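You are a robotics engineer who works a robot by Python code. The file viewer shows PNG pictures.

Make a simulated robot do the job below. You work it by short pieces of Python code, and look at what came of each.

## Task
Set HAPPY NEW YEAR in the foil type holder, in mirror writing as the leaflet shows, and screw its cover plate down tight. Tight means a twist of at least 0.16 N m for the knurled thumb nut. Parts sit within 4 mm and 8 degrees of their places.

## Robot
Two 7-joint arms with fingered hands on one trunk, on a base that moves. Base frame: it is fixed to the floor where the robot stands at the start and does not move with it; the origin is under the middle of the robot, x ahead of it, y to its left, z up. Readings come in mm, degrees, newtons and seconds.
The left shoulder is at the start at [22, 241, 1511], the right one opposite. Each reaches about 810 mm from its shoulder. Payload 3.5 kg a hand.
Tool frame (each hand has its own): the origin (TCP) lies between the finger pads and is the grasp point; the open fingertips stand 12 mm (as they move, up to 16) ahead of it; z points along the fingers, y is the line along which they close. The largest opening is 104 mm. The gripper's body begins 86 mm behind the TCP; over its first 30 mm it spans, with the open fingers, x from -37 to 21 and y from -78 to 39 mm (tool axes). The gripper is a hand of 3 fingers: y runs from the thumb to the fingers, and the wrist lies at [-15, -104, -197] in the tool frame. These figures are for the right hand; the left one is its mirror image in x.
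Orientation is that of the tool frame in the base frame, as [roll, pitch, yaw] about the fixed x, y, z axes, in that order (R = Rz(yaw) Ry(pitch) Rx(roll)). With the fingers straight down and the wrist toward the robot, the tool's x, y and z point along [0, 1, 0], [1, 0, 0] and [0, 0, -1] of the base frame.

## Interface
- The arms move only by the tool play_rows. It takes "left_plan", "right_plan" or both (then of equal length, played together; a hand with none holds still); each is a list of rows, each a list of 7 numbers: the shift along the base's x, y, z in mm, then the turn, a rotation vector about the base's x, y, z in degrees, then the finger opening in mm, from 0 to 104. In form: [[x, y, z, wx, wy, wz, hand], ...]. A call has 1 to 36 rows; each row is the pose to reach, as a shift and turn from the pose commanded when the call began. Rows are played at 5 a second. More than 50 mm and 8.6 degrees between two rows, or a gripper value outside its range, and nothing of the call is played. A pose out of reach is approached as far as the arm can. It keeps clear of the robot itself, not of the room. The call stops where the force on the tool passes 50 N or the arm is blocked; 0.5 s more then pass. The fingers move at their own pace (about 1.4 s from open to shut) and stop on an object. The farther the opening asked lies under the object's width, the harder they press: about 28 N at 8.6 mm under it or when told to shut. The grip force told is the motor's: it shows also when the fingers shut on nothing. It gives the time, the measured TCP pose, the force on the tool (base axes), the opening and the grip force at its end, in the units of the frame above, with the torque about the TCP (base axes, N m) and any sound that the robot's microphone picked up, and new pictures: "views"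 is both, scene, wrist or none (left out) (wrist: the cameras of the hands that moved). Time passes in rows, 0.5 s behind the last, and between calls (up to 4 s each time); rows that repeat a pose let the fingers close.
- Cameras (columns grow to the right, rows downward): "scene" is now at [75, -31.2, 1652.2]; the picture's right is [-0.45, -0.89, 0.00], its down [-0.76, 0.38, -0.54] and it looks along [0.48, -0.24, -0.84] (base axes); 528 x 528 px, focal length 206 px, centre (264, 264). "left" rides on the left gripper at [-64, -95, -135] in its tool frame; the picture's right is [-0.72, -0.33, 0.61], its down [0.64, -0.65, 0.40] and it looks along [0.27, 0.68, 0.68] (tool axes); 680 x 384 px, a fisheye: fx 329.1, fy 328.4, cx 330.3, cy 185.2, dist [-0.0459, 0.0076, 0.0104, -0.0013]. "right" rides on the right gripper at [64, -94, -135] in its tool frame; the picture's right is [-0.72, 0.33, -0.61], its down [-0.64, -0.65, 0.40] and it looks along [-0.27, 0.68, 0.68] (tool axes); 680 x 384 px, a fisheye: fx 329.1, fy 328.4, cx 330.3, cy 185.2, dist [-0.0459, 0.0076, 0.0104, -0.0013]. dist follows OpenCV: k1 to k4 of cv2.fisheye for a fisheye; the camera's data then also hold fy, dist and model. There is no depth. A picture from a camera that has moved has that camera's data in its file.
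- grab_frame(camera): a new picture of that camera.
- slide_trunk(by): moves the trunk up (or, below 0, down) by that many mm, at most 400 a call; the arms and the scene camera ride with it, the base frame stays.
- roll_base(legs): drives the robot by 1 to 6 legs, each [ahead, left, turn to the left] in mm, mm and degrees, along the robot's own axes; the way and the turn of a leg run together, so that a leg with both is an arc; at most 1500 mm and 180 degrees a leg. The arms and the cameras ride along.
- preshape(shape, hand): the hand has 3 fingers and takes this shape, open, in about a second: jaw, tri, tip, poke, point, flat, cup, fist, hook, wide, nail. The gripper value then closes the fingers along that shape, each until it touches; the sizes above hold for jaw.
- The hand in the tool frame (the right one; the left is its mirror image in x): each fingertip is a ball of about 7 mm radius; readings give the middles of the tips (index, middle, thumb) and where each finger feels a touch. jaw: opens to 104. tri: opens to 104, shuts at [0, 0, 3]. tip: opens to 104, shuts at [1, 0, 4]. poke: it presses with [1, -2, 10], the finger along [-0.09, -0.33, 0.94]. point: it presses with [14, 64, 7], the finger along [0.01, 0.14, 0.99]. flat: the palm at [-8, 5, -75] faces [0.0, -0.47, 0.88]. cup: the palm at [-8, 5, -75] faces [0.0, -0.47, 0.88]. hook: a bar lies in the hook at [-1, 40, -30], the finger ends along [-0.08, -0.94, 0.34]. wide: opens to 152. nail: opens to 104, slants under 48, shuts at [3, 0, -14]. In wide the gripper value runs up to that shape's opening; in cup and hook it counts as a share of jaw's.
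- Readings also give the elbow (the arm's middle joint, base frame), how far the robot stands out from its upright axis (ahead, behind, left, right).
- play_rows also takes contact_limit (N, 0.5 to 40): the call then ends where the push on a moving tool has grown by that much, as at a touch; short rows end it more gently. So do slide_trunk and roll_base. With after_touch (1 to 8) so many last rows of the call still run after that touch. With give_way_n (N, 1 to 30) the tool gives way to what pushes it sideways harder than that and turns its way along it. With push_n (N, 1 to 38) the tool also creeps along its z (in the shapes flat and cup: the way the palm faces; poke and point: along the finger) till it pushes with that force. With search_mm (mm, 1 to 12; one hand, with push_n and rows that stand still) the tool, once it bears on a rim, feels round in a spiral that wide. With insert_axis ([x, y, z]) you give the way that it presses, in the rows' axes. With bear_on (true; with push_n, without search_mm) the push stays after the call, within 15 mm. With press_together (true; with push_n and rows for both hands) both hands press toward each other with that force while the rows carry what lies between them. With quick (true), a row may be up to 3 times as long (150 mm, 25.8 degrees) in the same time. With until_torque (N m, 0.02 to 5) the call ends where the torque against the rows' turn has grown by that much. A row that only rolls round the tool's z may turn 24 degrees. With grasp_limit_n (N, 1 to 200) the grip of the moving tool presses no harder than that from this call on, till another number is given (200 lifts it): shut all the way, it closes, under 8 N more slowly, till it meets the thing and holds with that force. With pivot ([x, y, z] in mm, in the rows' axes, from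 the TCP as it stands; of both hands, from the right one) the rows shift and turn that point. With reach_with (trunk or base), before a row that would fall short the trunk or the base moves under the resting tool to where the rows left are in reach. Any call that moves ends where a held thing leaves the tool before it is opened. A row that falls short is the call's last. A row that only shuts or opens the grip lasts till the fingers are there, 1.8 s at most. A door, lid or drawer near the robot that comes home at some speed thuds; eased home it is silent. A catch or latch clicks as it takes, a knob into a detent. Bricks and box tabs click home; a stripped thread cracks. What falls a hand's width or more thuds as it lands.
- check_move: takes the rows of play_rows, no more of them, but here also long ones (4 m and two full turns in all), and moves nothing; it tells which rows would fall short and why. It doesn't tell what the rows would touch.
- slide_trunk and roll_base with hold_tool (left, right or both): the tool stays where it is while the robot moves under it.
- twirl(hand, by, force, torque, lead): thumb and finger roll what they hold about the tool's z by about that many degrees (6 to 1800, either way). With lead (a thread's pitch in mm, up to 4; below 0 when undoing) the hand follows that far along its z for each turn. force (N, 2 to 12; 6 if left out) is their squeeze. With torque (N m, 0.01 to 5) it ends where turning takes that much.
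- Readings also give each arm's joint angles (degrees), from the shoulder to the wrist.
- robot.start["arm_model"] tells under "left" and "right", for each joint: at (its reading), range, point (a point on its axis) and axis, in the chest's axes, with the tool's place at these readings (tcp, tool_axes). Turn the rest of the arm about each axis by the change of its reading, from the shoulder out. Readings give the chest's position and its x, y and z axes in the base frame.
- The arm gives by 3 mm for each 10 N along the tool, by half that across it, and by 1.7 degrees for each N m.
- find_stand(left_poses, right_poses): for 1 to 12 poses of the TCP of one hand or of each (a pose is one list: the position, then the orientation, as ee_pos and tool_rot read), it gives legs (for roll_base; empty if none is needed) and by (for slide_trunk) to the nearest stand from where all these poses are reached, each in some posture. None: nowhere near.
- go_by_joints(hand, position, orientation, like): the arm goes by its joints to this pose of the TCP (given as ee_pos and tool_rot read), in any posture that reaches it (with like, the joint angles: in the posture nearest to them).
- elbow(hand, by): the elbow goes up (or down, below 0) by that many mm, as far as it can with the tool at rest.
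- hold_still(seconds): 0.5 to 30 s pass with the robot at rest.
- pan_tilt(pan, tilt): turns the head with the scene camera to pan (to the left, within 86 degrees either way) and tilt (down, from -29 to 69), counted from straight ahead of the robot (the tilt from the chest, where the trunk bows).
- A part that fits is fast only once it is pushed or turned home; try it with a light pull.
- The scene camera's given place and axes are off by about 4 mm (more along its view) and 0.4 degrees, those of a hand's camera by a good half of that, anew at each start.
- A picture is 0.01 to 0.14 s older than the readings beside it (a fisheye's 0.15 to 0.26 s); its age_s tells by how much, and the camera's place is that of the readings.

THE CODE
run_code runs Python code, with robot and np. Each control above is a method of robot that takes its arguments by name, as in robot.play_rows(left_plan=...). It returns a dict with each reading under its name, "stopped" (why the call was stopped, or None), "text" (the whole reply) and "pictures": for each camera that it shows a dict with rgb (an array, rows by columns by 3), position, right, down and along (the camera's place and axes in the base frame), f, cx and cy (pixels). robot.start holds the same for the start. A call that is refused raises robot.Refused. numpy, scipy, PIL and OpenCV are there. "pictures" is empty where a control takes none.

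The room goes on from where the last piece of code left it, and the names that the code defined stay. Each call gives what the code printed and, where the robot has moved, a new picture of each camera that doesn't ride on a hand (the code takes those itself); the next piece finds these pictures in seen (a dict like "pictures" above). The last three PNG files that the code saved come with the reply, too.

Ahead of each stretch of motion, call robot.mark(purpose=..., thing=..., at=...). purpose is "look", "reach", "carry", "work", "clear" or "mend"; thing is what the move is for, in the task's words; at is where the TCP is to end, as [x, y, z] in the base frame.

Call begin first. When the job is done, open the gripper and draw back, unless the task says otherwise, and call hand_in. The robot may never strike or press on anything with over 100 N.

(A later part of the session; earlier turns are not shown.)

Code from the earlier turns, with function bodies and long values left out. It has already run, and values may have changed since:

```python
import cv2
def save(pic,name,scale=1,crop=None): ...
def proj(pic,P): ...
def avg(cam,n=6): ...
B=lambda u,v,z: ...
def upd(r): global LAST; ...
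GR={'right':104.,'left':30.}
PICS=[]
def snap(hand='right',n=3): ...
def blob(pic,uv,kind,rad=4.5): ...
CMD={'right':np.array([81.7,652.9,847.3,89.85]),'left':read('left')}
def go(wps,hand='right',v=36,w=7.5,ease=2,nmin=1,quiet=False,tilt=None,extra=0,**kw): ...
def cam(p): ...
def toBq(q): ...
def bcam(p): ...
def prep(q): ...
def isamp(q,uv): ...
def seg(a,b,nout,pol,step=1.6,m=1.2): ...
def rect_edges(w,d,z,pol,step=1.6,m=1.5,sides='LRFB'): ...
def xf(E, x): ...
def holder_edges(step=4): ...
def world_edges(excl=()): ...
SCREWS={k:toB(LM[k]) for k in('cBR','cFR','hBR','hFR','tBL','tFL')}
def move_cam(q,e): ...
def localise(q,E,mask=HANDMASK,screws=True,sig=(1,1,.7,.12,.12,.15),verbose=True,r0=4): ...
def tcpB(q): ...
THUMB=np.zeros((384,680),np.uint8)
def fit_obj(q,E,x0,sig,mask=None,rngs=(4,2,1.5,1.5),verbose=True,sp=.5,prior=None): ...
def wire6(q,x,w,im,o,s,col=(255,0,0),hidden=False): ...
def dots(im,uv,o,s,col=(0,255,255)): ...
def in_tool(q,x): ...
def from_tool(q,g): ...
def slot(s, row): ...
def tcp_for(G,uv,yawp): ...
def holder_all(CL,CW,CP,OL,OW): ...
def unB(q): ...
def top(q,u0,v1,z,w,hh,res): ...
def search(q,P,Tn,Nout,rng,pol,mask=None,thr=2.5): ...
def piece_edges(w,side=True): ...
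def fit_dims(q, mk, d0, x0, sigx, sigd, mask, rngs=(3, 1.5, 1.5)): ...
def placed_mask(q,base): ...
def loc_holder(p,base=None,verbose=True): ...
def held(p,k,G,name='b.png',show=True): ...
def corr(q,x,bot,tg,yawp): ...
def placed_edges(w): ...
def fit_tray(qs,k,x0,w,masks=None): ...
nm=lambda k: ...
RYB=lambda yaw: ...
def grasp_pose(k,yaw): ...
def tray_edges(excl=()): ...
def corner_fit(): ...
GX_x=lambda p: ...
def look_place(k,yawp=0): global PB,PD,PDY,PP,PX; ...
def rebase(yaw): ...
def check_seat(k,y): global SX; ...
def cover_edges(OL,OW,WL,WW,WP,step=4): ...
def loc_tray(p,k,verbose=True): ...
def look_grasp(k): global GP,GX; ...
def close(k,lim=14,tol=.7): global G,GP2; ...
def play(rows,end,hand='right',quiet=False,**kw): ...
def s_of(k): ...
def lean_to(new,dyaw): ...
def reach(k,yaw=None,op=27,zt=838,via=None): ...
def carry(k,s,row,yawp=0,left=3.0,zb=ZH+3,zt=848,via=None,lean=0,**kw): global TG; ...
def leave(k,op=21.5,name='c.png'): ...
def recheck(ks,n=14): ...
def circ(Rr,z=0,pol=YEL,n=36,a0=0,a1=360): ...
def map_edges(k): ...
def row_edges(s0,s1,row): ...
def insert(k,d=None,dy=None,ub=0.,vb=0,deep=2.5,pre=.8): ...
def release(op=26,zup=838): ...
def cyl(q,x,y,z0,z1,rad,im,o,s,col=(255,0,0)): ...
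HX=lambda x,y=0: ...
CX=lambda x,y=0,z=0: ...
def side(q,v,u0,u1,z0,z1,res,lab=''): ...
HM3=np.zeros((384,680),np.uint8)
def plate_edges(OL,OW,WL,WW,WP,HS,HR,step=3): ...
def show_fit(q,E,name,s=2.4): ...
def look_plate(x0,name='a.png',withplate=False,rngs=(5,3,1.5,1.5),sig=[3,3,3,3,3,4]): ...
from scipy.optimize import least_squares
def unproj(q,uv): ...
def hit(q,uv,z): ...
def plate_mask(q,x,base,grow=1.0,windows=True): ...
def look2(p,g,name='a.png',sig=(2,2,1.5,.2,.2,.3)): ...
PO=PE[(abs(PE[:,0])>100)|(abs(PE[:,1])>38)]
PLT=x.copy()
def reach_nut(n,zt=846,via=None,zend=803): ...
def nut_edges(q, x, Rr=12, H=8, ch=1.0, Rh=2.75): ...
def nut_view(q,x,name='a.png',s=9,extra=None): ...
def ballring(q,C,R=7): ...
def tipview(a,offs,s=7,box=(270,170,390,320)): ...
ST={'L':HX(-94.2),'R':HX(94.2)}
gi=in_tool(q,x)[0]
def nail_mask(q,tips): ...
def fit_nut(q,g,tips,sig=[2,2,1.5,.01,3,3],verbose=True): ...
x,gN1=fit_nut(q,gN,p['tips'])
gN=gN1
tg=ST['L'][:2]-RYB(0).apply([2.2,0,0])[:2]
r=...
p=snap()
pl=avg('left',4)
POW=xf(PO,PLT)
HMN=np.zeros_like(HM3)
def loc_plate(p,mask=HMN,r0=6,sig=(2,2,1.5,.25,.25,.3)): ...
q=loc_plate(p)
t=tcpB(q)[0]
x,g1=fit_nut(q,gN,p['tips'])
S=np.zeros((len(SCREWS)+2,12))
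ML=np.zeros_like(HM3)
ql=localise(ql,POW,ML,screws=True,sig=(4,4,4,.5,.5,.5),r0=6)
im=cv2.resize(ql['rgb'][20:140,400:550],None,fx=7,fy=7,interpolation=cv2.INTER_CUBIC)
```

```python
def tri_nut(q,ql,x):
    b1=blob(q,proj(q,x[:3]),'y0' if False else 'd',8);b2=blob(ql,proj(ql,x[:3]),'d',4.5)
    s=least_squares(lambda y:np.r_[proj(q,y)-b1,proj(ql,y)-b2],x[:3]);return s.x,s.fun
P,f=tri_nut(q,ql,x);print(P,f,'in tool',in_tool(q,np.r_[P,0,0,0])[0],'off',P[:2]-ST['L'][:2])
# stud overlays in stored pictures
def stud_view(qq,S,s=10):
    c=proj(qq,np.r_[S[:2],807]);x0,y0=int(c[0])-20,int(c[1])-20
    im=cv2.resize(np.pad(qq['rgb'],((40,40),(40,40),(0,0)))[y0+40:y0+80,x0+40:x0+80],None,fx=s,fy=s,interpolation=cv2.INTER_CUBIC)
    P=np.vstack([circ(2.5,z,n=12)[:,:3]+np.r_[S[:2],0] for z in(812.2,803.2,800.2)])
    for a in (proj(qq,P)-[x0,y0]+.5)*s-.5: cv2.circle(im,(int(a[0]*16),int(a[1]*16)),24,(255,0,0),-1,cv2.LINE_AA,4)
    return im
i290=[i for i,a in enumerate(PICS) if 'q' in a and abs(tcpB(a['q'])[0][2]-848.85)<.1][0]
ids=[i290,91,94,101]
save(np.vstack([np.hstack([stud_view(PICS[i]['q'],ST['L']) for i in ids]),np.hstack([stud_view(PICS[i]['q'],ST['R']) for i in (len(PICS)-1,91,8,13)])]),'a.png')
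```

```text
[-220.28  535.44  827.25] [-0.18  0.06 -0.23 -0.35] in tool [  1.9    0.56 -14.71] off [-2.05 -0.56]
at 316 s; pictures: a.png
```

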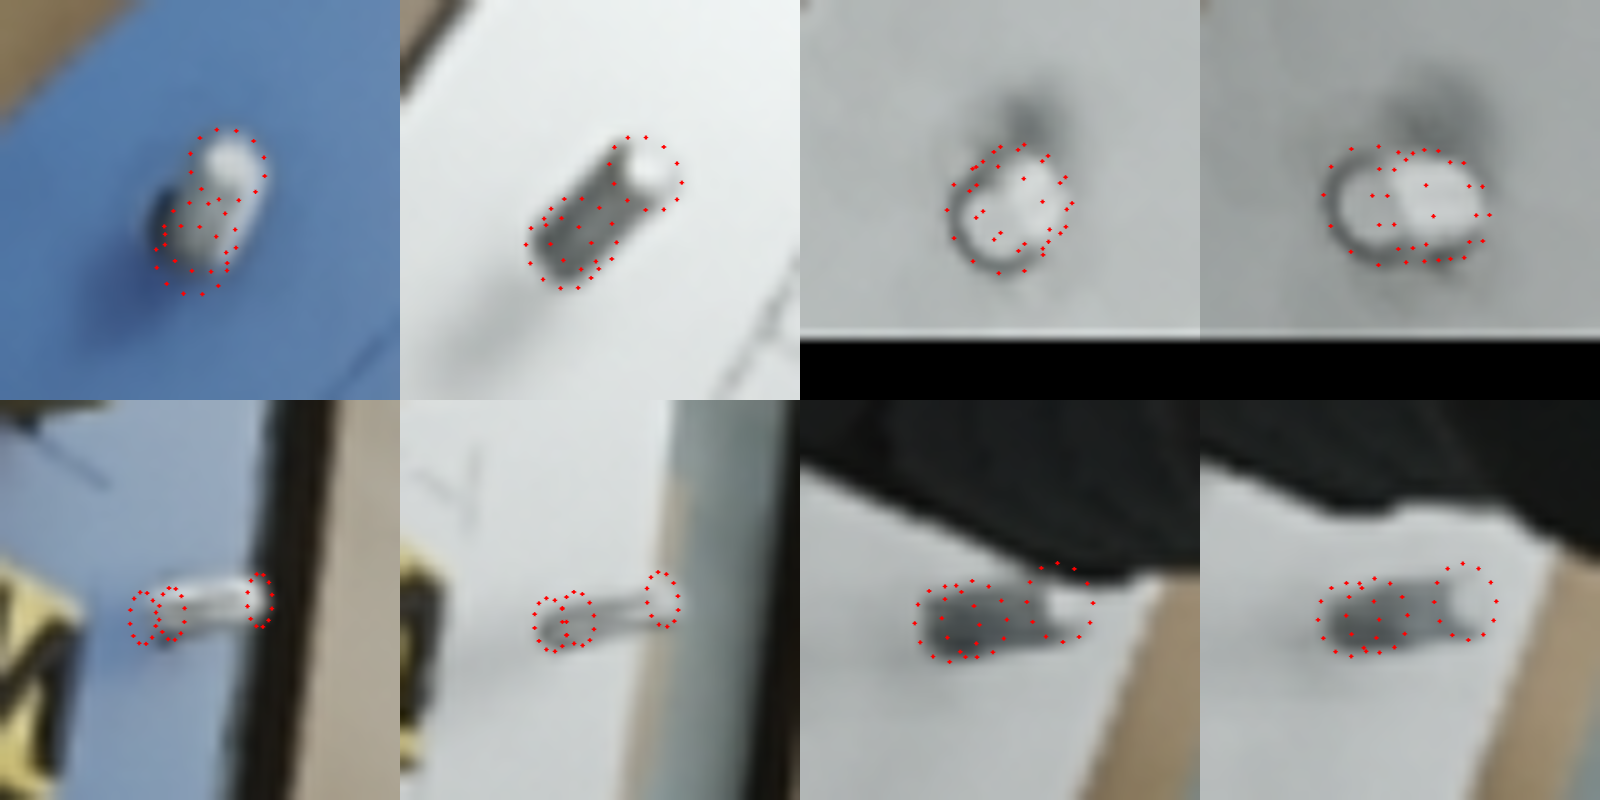

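```python
def nut_pos(q,ztool=-15.2,g0=(2.15,.15)):
    tt,Rr=tcpB(q);P=tt[:3]+Rr.apply([g0[0],g0[1],ztool]);b=blob(q,proj(q,P),'d',8);d=unproj(q,b)
    o=Rr.inv().apply(q['position']-tt[:3]);dl=Rr.inv().apply(d);gi=o+dl*(ztool-o[2])/dl[2];return tt[:3]+Rr.apply(gi),gi
P,gi=nut_pos(q);print(P,gi)
CMD['right']=t[:4].copy();d=ST['L'][:2]-P[:2];dz=813.8+8-P[2]
r=go([(t[0]+d[0],t[1]+d[1],t[2]+dz,t[3],0,2.5)],ease=1)
p=snap();q=loc_plate(p);t=tcpB(q)[0];P,gi=nut_pos(q);print(t,P,gi,'off',P[:2]-ST['L'][:2])
pl=avg('left',4);pl['hand']='left';ql=localise(bcam(pl),POW,ML,screws=True,sig=(4,4,4,.5,.5,.5),r0=6)
P2,f=tri_nut(q,ql,P);print(P2,f,'in tool',in_tool(q,np.r_[P2,0,0,0])[0],'off',P2[:2]-ST['L'][:2])
```

```text
[-220.44  535.16  827.74] [  2.06   0.28 -15.2 ]
4 rows t 316.9 stop None | cmd [-216.19  535.77  806.59   -0.21] read [-213.23  536.34  807.1    -0.5 ] rp [179.8, 0.0] F [ 0.3 -0.3 -0.6] T [ 0.02 -0.02 -0.02] w 18.9 g 3.0 right_touch: [[4.8, 10.6, -14.0], -, [3.2, -12.6, -14.4]]
loc e [-1.39  0.43  0.53 -0.22  0.29  0.31] n 80 6 med px 0.14 sd [0.21 0.23 0.4  0.1  0.06 0.04]
[-215.97  535.68  807.46   -0.17    0.13    0.25] [-217.87  535.92  822.67] [  1.96   0.27 -15.2 ] off [ 0.36 -0.08]
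loc e [ 1.82 -1.03  2.02 -0.23  0.17  0.45] n 32 5 med px 0.23 sd [1.65 1.31 1.87 0.24 0.29 0.13]
[-216.    539.01  818.52] [-0.35  0.13 -0.44 -0.68] in tool [  0.08   3.35 -11.05] off [2.22 3.01]
at 317 s; pictures: scene
```

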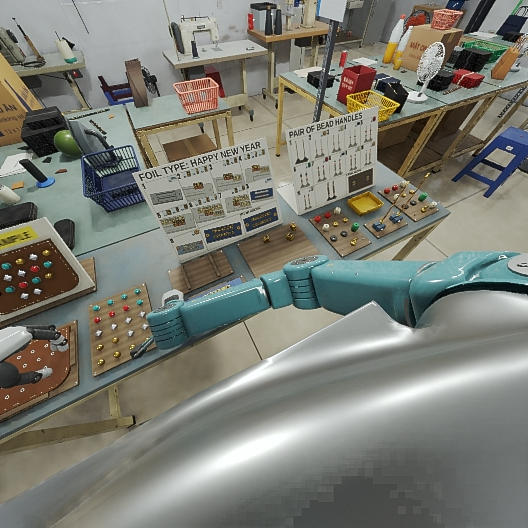

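```python
def lview(ql,P,name='l.png',s=16,w=25):
    c=proj(ql,P);x0,y0=int(c[0])-w,int(c[1])-w
    im=cv2.resize(ql['rgb'][y0:y0+2*w,x0:x0+2*w],None,fx=s,fy=s,interpolation=cv2.INTER_CUBIC);im=np.clip((im/255.)**.7*255,0,255).astype(np.uint8);im0=im.copy()
    E=np.vstack([circ(12,-.4),circ(2.75,n=12),circ(12,-7.6)])[:,:3]+P
    for a in (proj(ql,E)-[x0,y0]+.5)*s-.5: cv2.circle(im,(int(a[0]*16),int(a[1]*16)),30,(255,0,0),-1,cv2.LINE_AA,4)
    save(np.hstack([im,im0]),name)
pl=avg('left',8);pl['hand']='left';ql=localise(bcam(pl),POW,ML,screws=True,sig=(4,4,4,.5,.5,.5),r0=6)
lview(ql,P);lview(q,P,'a.png',9,45)
```

```text
loc e [ 1.89 -0.75  2.73 -0.31  0.21  0.44] n 34 5 med px 0.30 sd [1.66 1.34 1.96 0.25 0.3  0.14]
at 317 s; pictures: l.png, a.png
```

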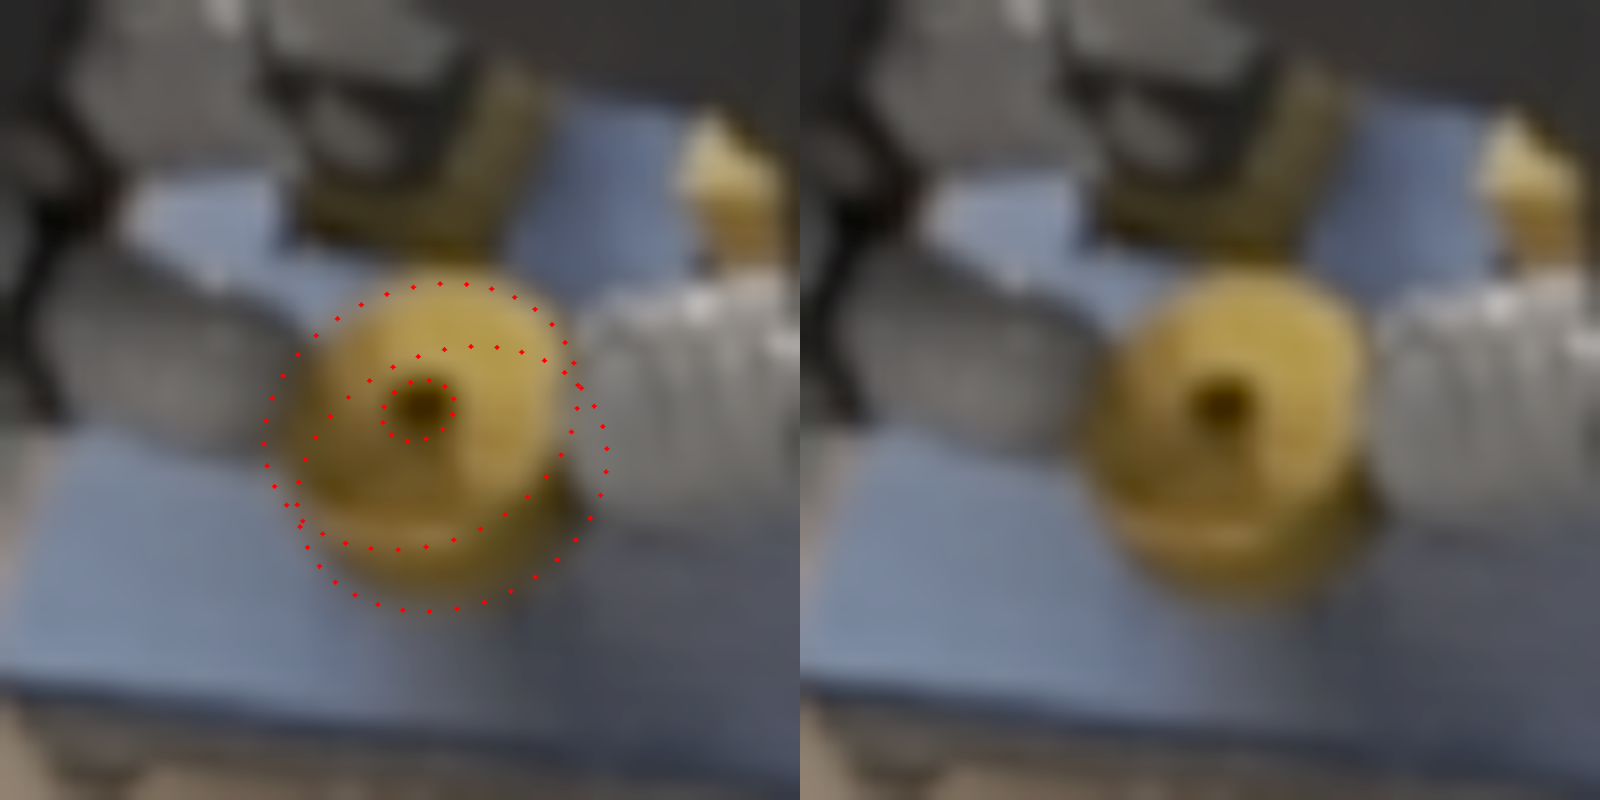

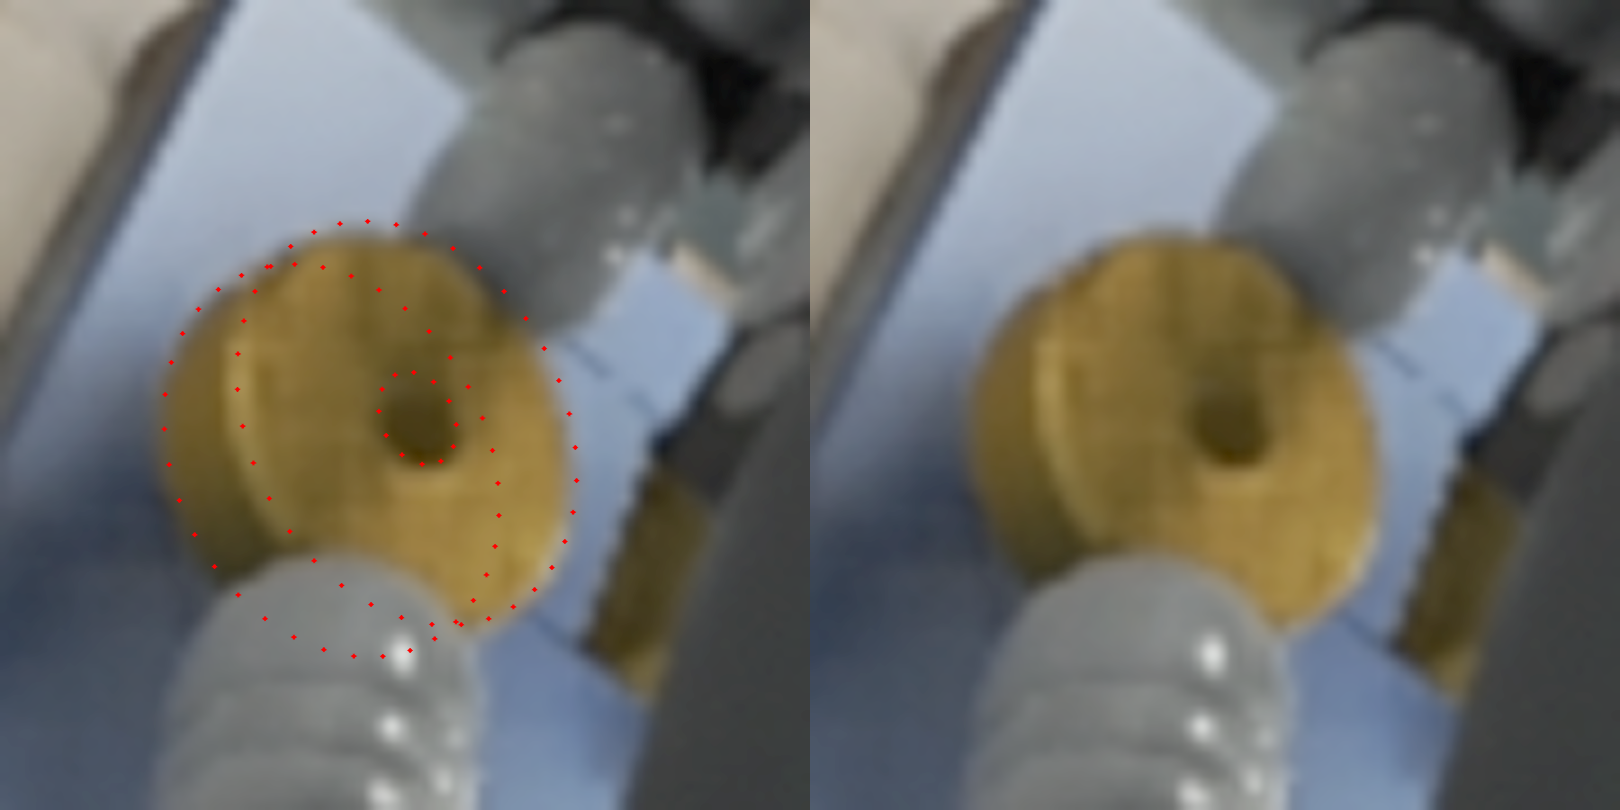

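```python
CMD['right']=t[:4].copy()
r=go([(t[0]-.3,t[1]+.05,t[2]-1.5,t[3],0,1.5),(t[0]-.3,t[1]+.05,t[2]-10,t[3],0,.9)],ease=0,contact_limit=1.6)
p=snap();q=loc_plate(p);t=tcpB(q)[0];P,gi=nut_pos(q);print(t,P,gi,'off',P[:2]-ST['L'][:2],r['right_fingertips'])
pl=avg('left',8);pl['hand']='left';ql=localise(bcam(pl),POW,ML,screws=True,sig=(4,4,4,.5,.5,.5),r0=6)
lview(ql,P);lview(q,P,'a.png',9,45)
```

```text
11 rows t 319.0 stop stopped in row 8 (right hand): the force on the tool changed by as much as was asked; the commanded pose now lies on the row's line, as far along as the tool got | cmd [-214.02  537.41  799.6    -0.5 ] read [-214.02  537.41  799.6    -0.5 ] rp [179.8, -0.1] F [ 0.6  0.6 -0.1] T [0.02 0.04 0.02] w 18.9 g 3.5 right_touch: [[4.1, 11.1, -13.4], -, [3.4, -13.7, -14.9]]
loc e [ 0.59  0.59  2.4  -0.44  0.29  0.4 ] n 71 5 med px 0.15 sd [0.23 0.23 0.43 0.11 0.07 0.05]
[-215.84  536.32  800.51   -0.17   -0.14    0.41] [-217.39  536.78  815.72] [  1.66   0.42 -15.2 ] off [0.83 0.78] [[3.3, 16.1, -14.0], [-8.4, -3.9, -53.5], [2.8, -18.4, -14.9]]
loc e [ 2.6   1.75  7.81 -0.96  0.46  0.44] n 36 5 med px 0.96 sd [2.73 1.87 2.85 0.39 0.43 0.19]
at 319 s; pictures: scene, l.png, a.png
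```

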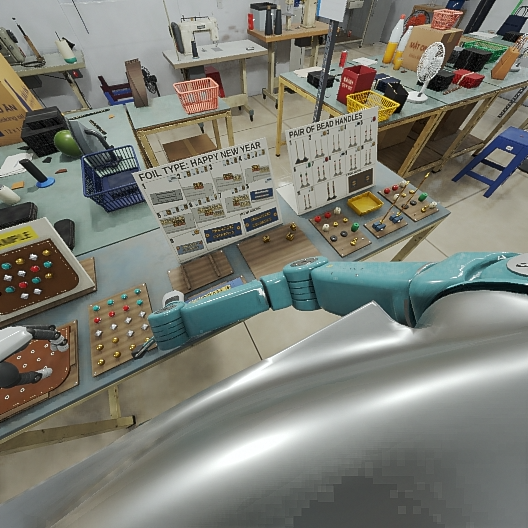

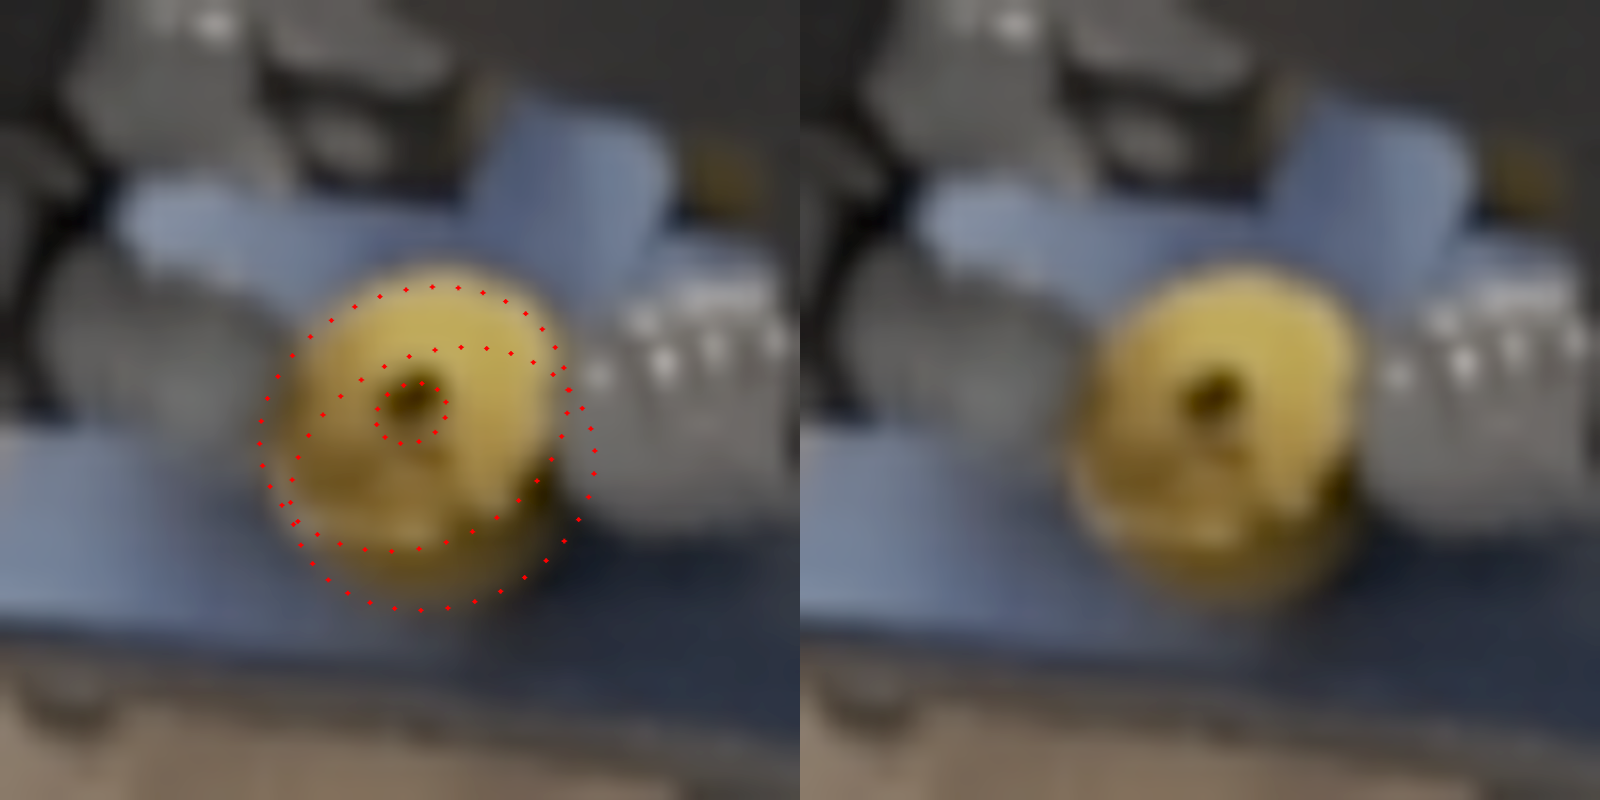

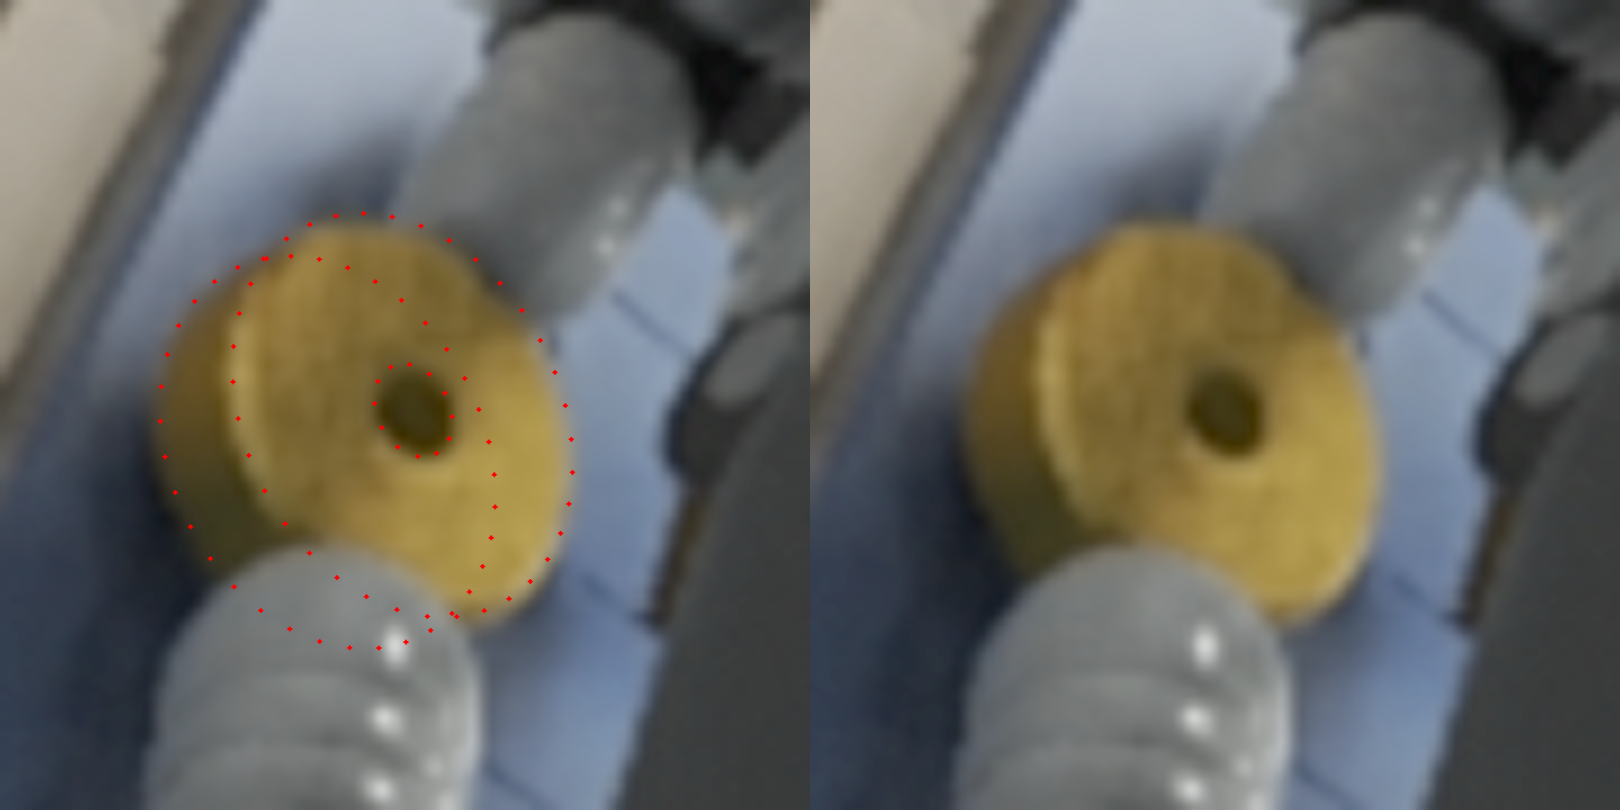

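```python
robot.mark(purpose='work',thing='thumb nut',at=[float(a) for a in B(t[0],t[1],795.5)])
def nut_height(q,S):
    zs=np.arange(808,822,.25);tt,Rr=tcpB(q);best=None
    b=blob(q,proj(q,np.r_[S[:2],tt[2]+15.5]),'d',8);d=unproj(q,b)
    s=((S[:2]-q['position'][:2])@d[:2])/(d[:2]@d[:2]);P=q['position']+s*d;return P
r=upd(robot.twirl(hand='right',by=360,lead=0.8,torque=0.22,force=6))
print([l for l in r['text'].split('\n') if not l.startswith('left_')][:22])
p=snap();q=loc_plate(p);t=tcpB(q)[0];P=nut_height(q,ST['L']);print(t,P)
lview(q,P,'a.png',9,45)
```

```text
['time: 345.3', 'right_ee_pos: [578.5, -15.7, 799.1]', 'right_tool_rot: [179.8, 0.0, 66.2]', 'right_contact_force: [-0.3, 0.0, 0.5]', 'right_ft_torque: [0.03, -0.01, -0.01]', 'right_grip_width: 26.1', 'right_grasp_force: 0.0', 'right_shape: nail', 'right_fingertips: [[9.6, 20.3, -13.9], [-9.2, -3.6, -46.4], [-5.3, -20.0, -14.6]]', 'right_joint angles: [45.0, -1.9, -85.3, 84.1, 2.2, -86.2, 85.2]', 'right_elbow: [321.0, -218.3, 1021.6]', 'trunk travel left (down, up): [-346.0, 408.0]', 'robot x, y, heading: [175.8, 68.3, -24.0]', 'stands out: [463.0, 240.0, 609.0, 295.0]', 'chest position: [207.5, 52.2, 1251.4]', 'chest axes: [[0.9105, -0.4027, -0.0938], [0.4045, 0.9145, 0.0], [0.0858, -0.0379, 0.9956]]', 'head pan, tilt: [-26.5, 57.6]', 'fingers rolled: 359.0', 'strokes: 13']
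loc e [-0.17  0.51  2.79 -0.59  0.53  0.44] n 70 5 med px 0.19 sd [0.19 0.23 0.42 0.11 0.06 0.05]
[-216.02  535.53  800.57   -0.14   -0.33    0.52] [-217.64  535.64  816.27]
at 345 s; pictures: scene, a.png
```

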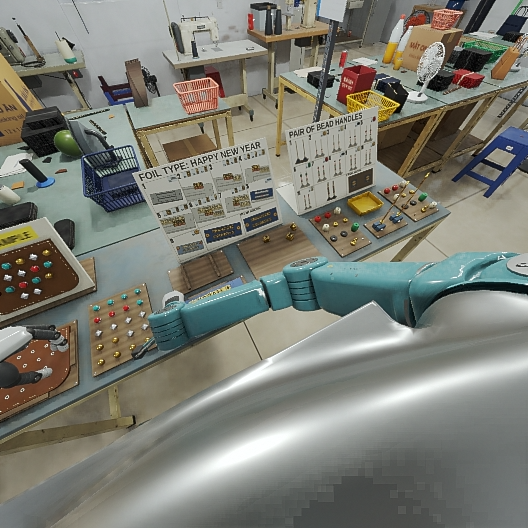

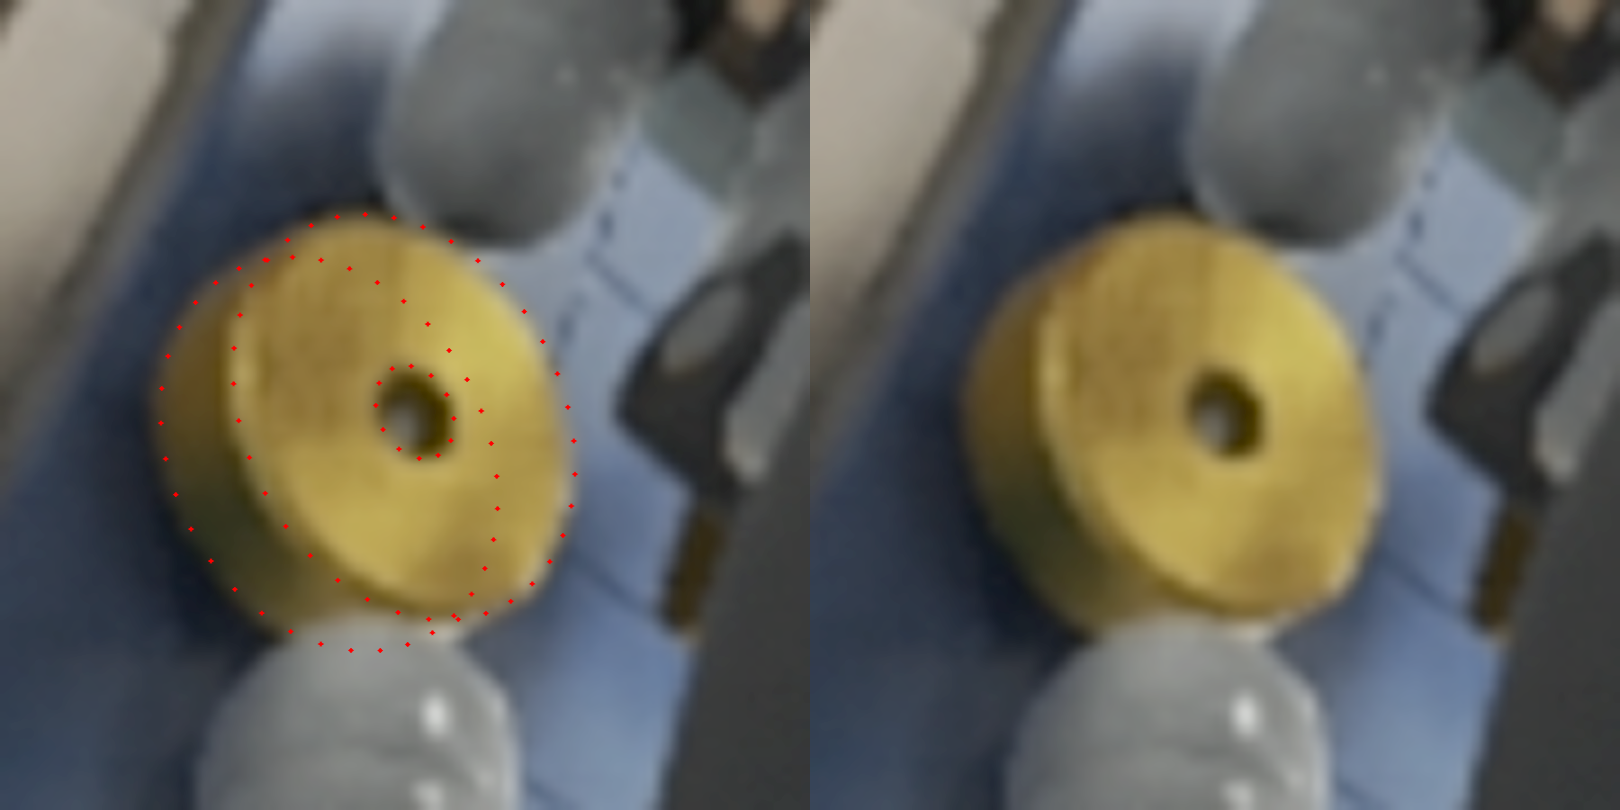

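```python
print(r['text'][-400:], r['stopped'])
S=np.zeros((len(SCREWS)+2,12));S[:,:3]=list(SCREWS.values())+[np.r_[ST[k][:2],812.2] for k in 'LR']
show_fit(q,np.vstack([POW,S]),'a.png',2)
for a in PICS[-4:]:
    qq=localise(bcam(a),POW[:1],HMN,screws=True,sig=(2,2,1.5,.2,.2,.3),r0=6)
    print(tcpB(qq)[0],tcpB(a['q'])[0],nut_height(qq,ST['L']),nut_height(a['q'],ST['L']))
pl=avg('left',8);pl['hand']='left';ql=localise(bcam(pl),POW[:1],ML,screws=True,sig=(3,3,3,.3,.3,.3),r0=6)
lview(ql,np.r_[ST['L'][:2],815])
```

```text
5.0, -1.9, -85.3, 84.1, 2.2, -86.2, 85.2]
right_elbow: [321.0, -218.3, 1021.6]
trunk travel left (down, up): [-346.0, 408.0]
robot x, y, heading: [175.8, 68.3, -24.0]
stands out: [463.0, 240.0, 609.0, 295.0]
chest position: [207.5, 52.2, 1251.4]
chest axes: [[0.9105, -0.4027, -0.0938], [0.4045, 0.9145, 0.0], [0.0858, -0.0379, 0.9956]]
head pan, tilt: [-26.5, 57.6]
fingers rolled: 359.0
strokes: 13 None
numpy/_core/fromnumeric.py:3860: RuntimeWarning: Mean of empty slice.
  return _methods._mean(a, axis=axis, dtype=dtype,
numpy/_core/_methods.py:144: RuntimeWarning: invalid value encountered in scalar divide
  ret = ret.dtype.type(ret / rcount)
loc e [-1.65 -1.32  1.8  -0.23  0.05  0.24] n 0 6 med px nan sd [0.3  0.32 0.6  0.14 0.09 0.06]
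[-218.46  534.77  812.9    -0.26    0.12    0.07] [-218.41  534.93  812.53   -0.21    0.22    0.12] [-219.43  536.75  825.93] [-219.45  536.76  825.73]
loc e [-1.95  0.36  0.09 -0.15  0.17  0.24] n 0 6 med px nan sd [0.28 0.27 0.45 0.12 0.08 0.05]
[-216.13  535.72  807.28   -0.25    0.21    0.13] [-215.97  535.68  807.46   -0.17    0.13    0.25] [-218.1   535.92  822.56] [-217.96  535.83  822.82]
loc e [ 1.72  0.28  1.43 -0.21  0.75  0.41] n 0 6 med px nan sd [0.78 0.31 0.48 0.13 0.26 0.07]
[-215.84  536.56  799.43   -0.16    0.09    0.88] [-215.84  536.32  800.51   -0.17   -0.14    0.41] [-217.95  535.84  816.08] [-217.97  535.84  816.9 ]
loc e [ 0.27  0.37  1.45 -0.35  0.76  0.42] n 0 6 med px nan sd [0.38 0.28 0.52 0.13 0.12 0.05]
[-216.1   535.96  799.4    -0.16   -0.09    0.75] [-216.02  535.53  800.57   -0.14   -0.33    0.52] [-217.82  535.75  815.41] [-217.64  535.64  816.27]
loc e [ 1.07 -1.44  1.29 -0.12  0.05  0.38] n 1 5 med px 0.19 sd [1.36 1.23 1.78 0.22 0.24 0.13]
at 345 s; pictures: a.png, l.png
```

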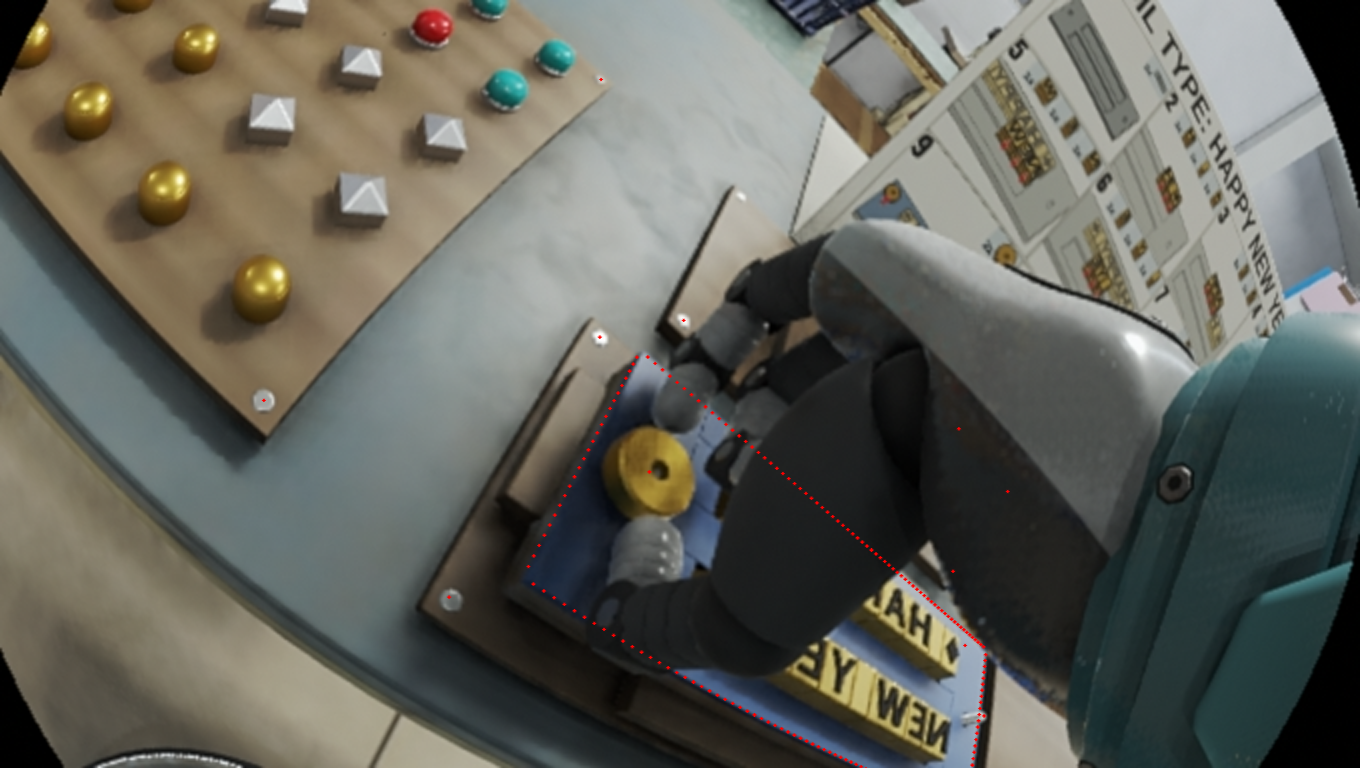

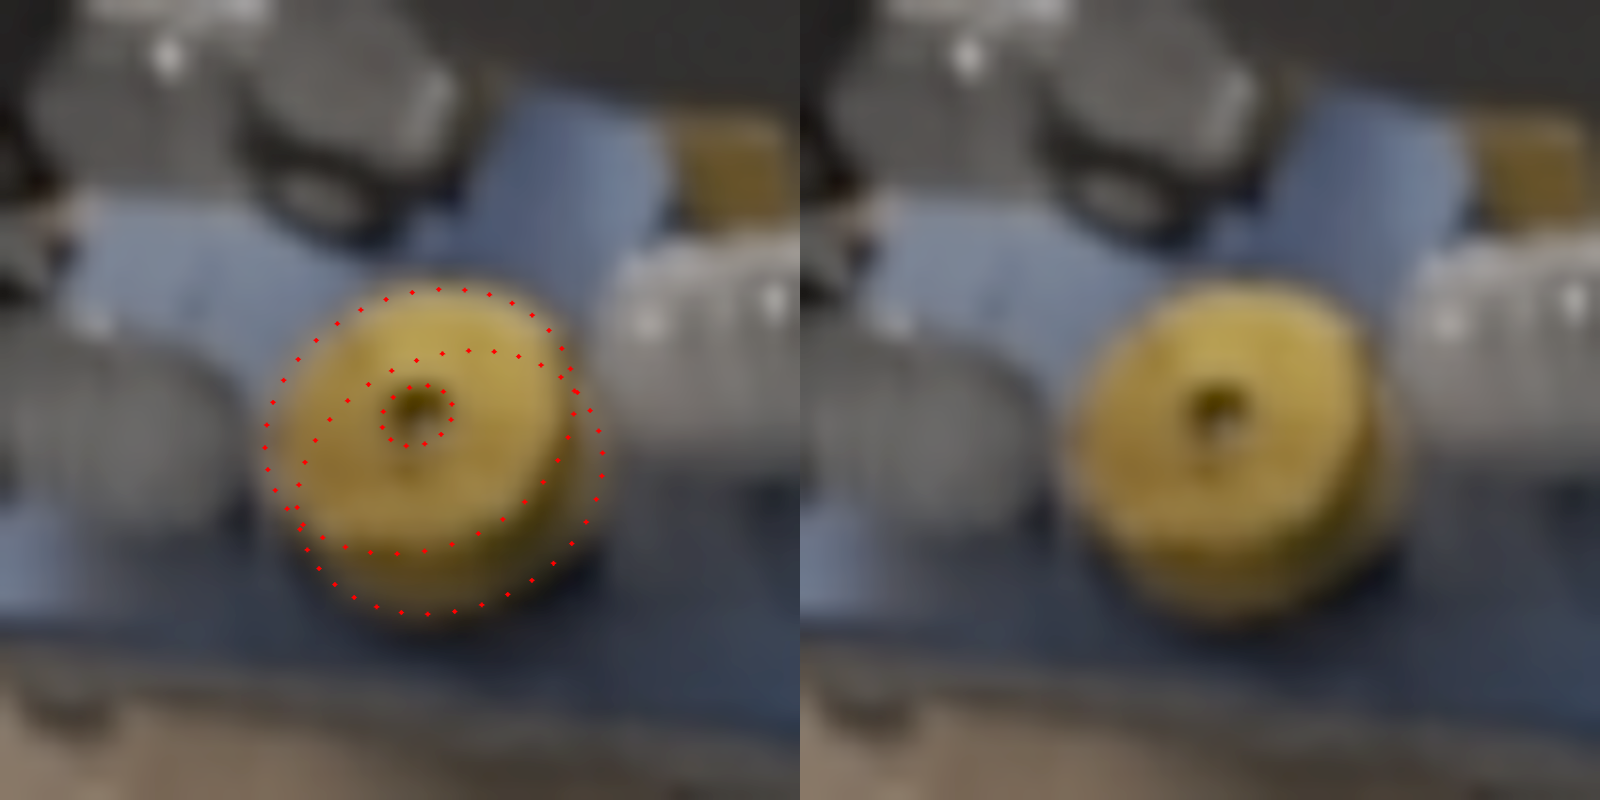

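```python
def tw(S,**kw):
    global p,q,t,P
    r=upd(robot.twirl(hand='right',**kw))
    print([l for l in r['text'].split('\n') if not l.startswith(('left_','chest','head','stands','robot x','trunk','right_elbow','right_joint'))],r['stopped'])
    p=snap();q=localise(bcam(p),POW[:6],HMN,screws=True,sig=(2,2,1.5,.2,.2,.3),r0=6,verbose=False);p['q']=q;t=tcpB(q)[0];P=nut_height(q,S);print(t,P)
    lview(q,P,'a.png',9,45);return r
import warnings;warnings.filterwarnings('ignore')
r=tw(ST['L'],by=1800,lead=0.8,torque=0.21,force=6)
```

```text
['time: 406.6', 'right_ee_pos: [579.3, -16.6, 799.0]', 'right_tool_rot: [179.9, 0.2, 66.3]', 'right_contact_force: [-0.1, -1.3, -0.7]', 'right_mean force: [-0.47, -0.41, 0.27]', 'right_ft_torque: [-0.01, 0.01, 0.01]', 'right_grip_width: 25.4', 'right_grasp_force: 0.1', 'right_shape: nail', 'right_fingertips: [[2.5, 20.9, -13.0], [-9.1, -3.2, -49.5], [3.0, -20.8, -14.6]]', 'fingers rolled: 901.0', 'strokes: 30'] None
[-215.82  536.52  798.     -0.06   -0.05    0.7 ] [-218.87  536.39  812.91]
at 407 s; pictures: scene, a.png
```

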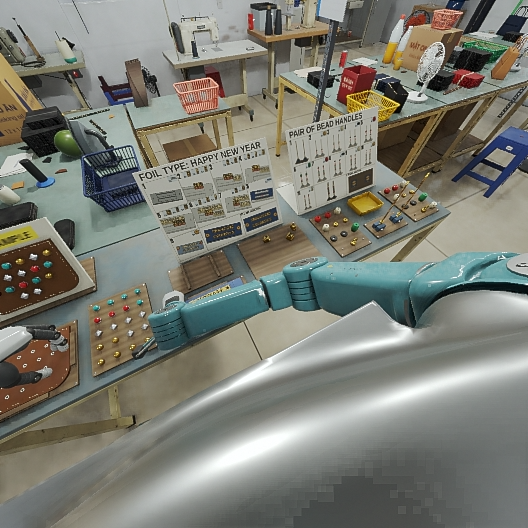

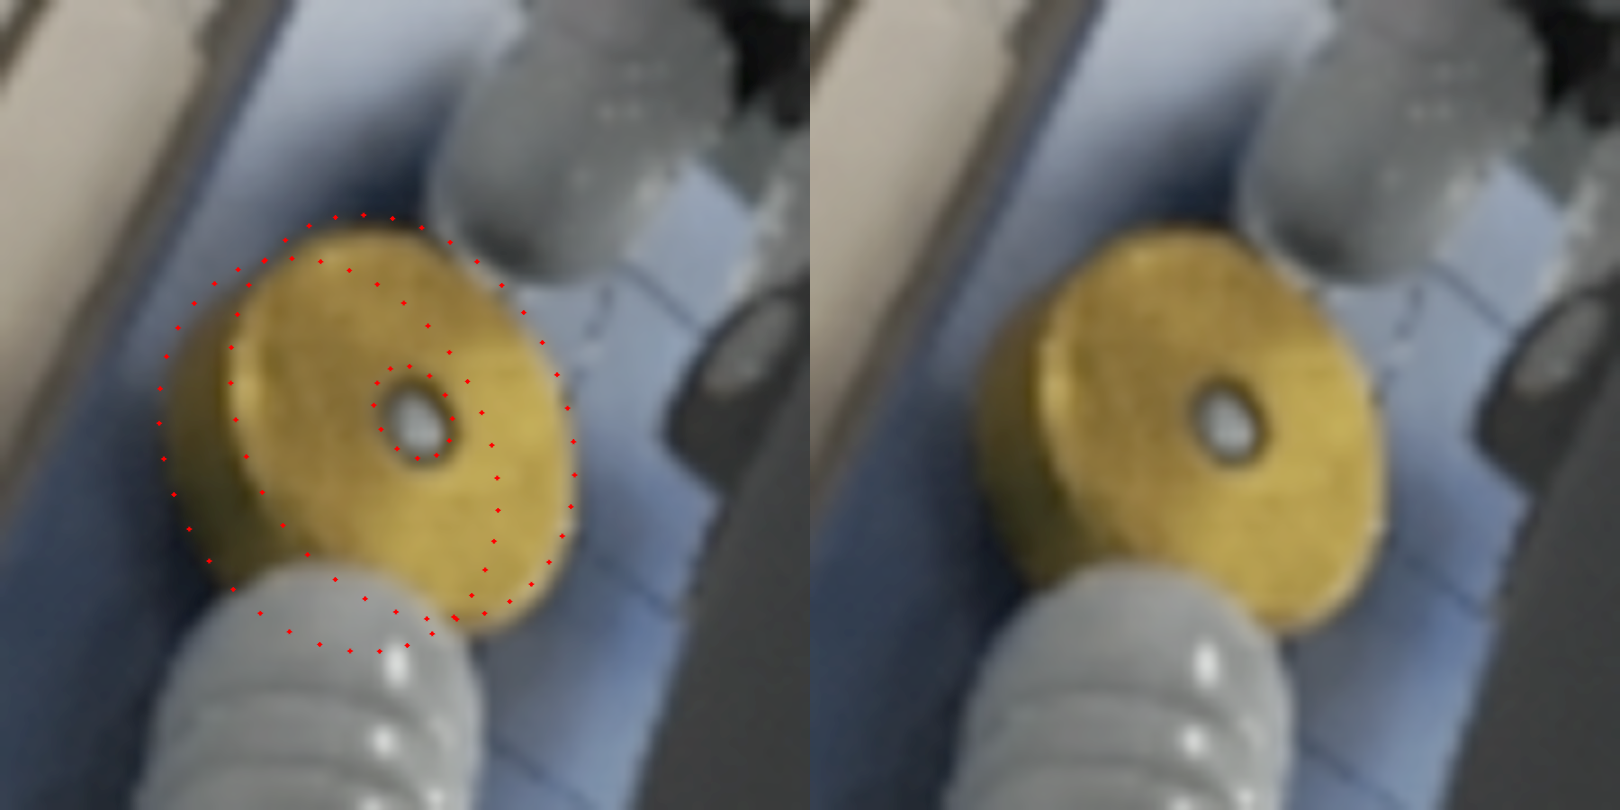

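```python
CMD['right']=t[:4].copy();GR['right']=26
r=go([(t[0]-1.0,t[1]-.3,t[2]-1,t[3],26,1.0),(t[0]-1.0,t[1]-.3,t[2]-3.5,t[3],26,.6)],ease=0,contact_limit=1.6)
p=snap();q=localise(bcam(p),POW[:6],HMN,screws=True,sig=(2,2,1.5,.2,.2,.3),r0=6,verbose=False);print(tcpB(q)[0],r['right_fingertips'])
```

```text
6 rows t 408.1 stop stopped in row 5 (right hand): the force on the tool changed by as much as was asked; the commanded pose now lies on the row's line, as far along as the tool got | cmd [-216.37  536.29  797.3    -0.4 ] read [-216.37  536.29  797.3    -0.4 ] rp [179.8, 0.2] F [-0.1 -0.3 -0.3] T [0.04 0.01 0.  ] w 26.7 g 0.1 right_touch: [[5.9, 15.3, -5.9], -, -]
[-217.66  535.65  797.64   -0.19   -0.16    0.08] [[2.1, 20.2, -14.3], [-8.8, -3.8, -47.6], [2.3, -20.5, -14.8]]
at 408 s; pictures: scene
```

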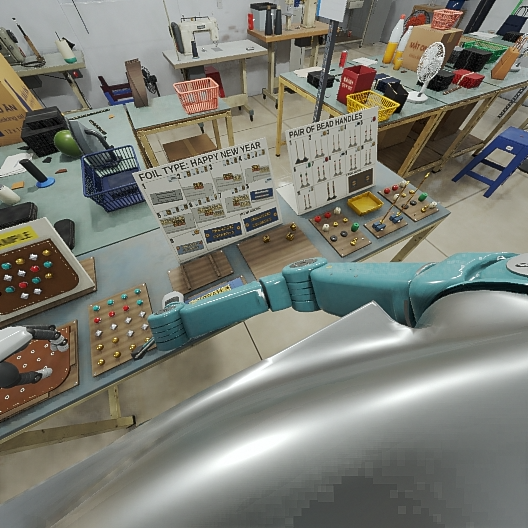

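```python
r=tw(ST['L'],by=900,lead=0.2,torque=0.21,force=6)
```

```text
['time: 447.3', 'right_ee_pos: [579.8, -14.4, 802.4]', 'right_tool_rot: [179.9, 0.1, 86.3]', 'right_contact_force: [-1.1, -0.9, 0.1]', 'right_ft_torque: [0.0, -0.05, -0.03]', 'right_grip_width: 40.6', 'right_grasp_force: 0.1', 'right_shape: nail', 'right_fingertips: [[1.2, 26.9, -13.1], [-9.0, -3.7, -48.4], [1.6, -29.0, -15.0]]', 'fingers rolled: 167.0', 'strokes: 6', 'stopped: the twist at the wrist rose to the torque asked for'] the twist at the wrist rose to the torque asked for
[-217.03  537.32  802.89   20.07   -0.45    0.1 ] [-218.35  536.03  815.22]
at 447 s; pictures: scene, a.png
```

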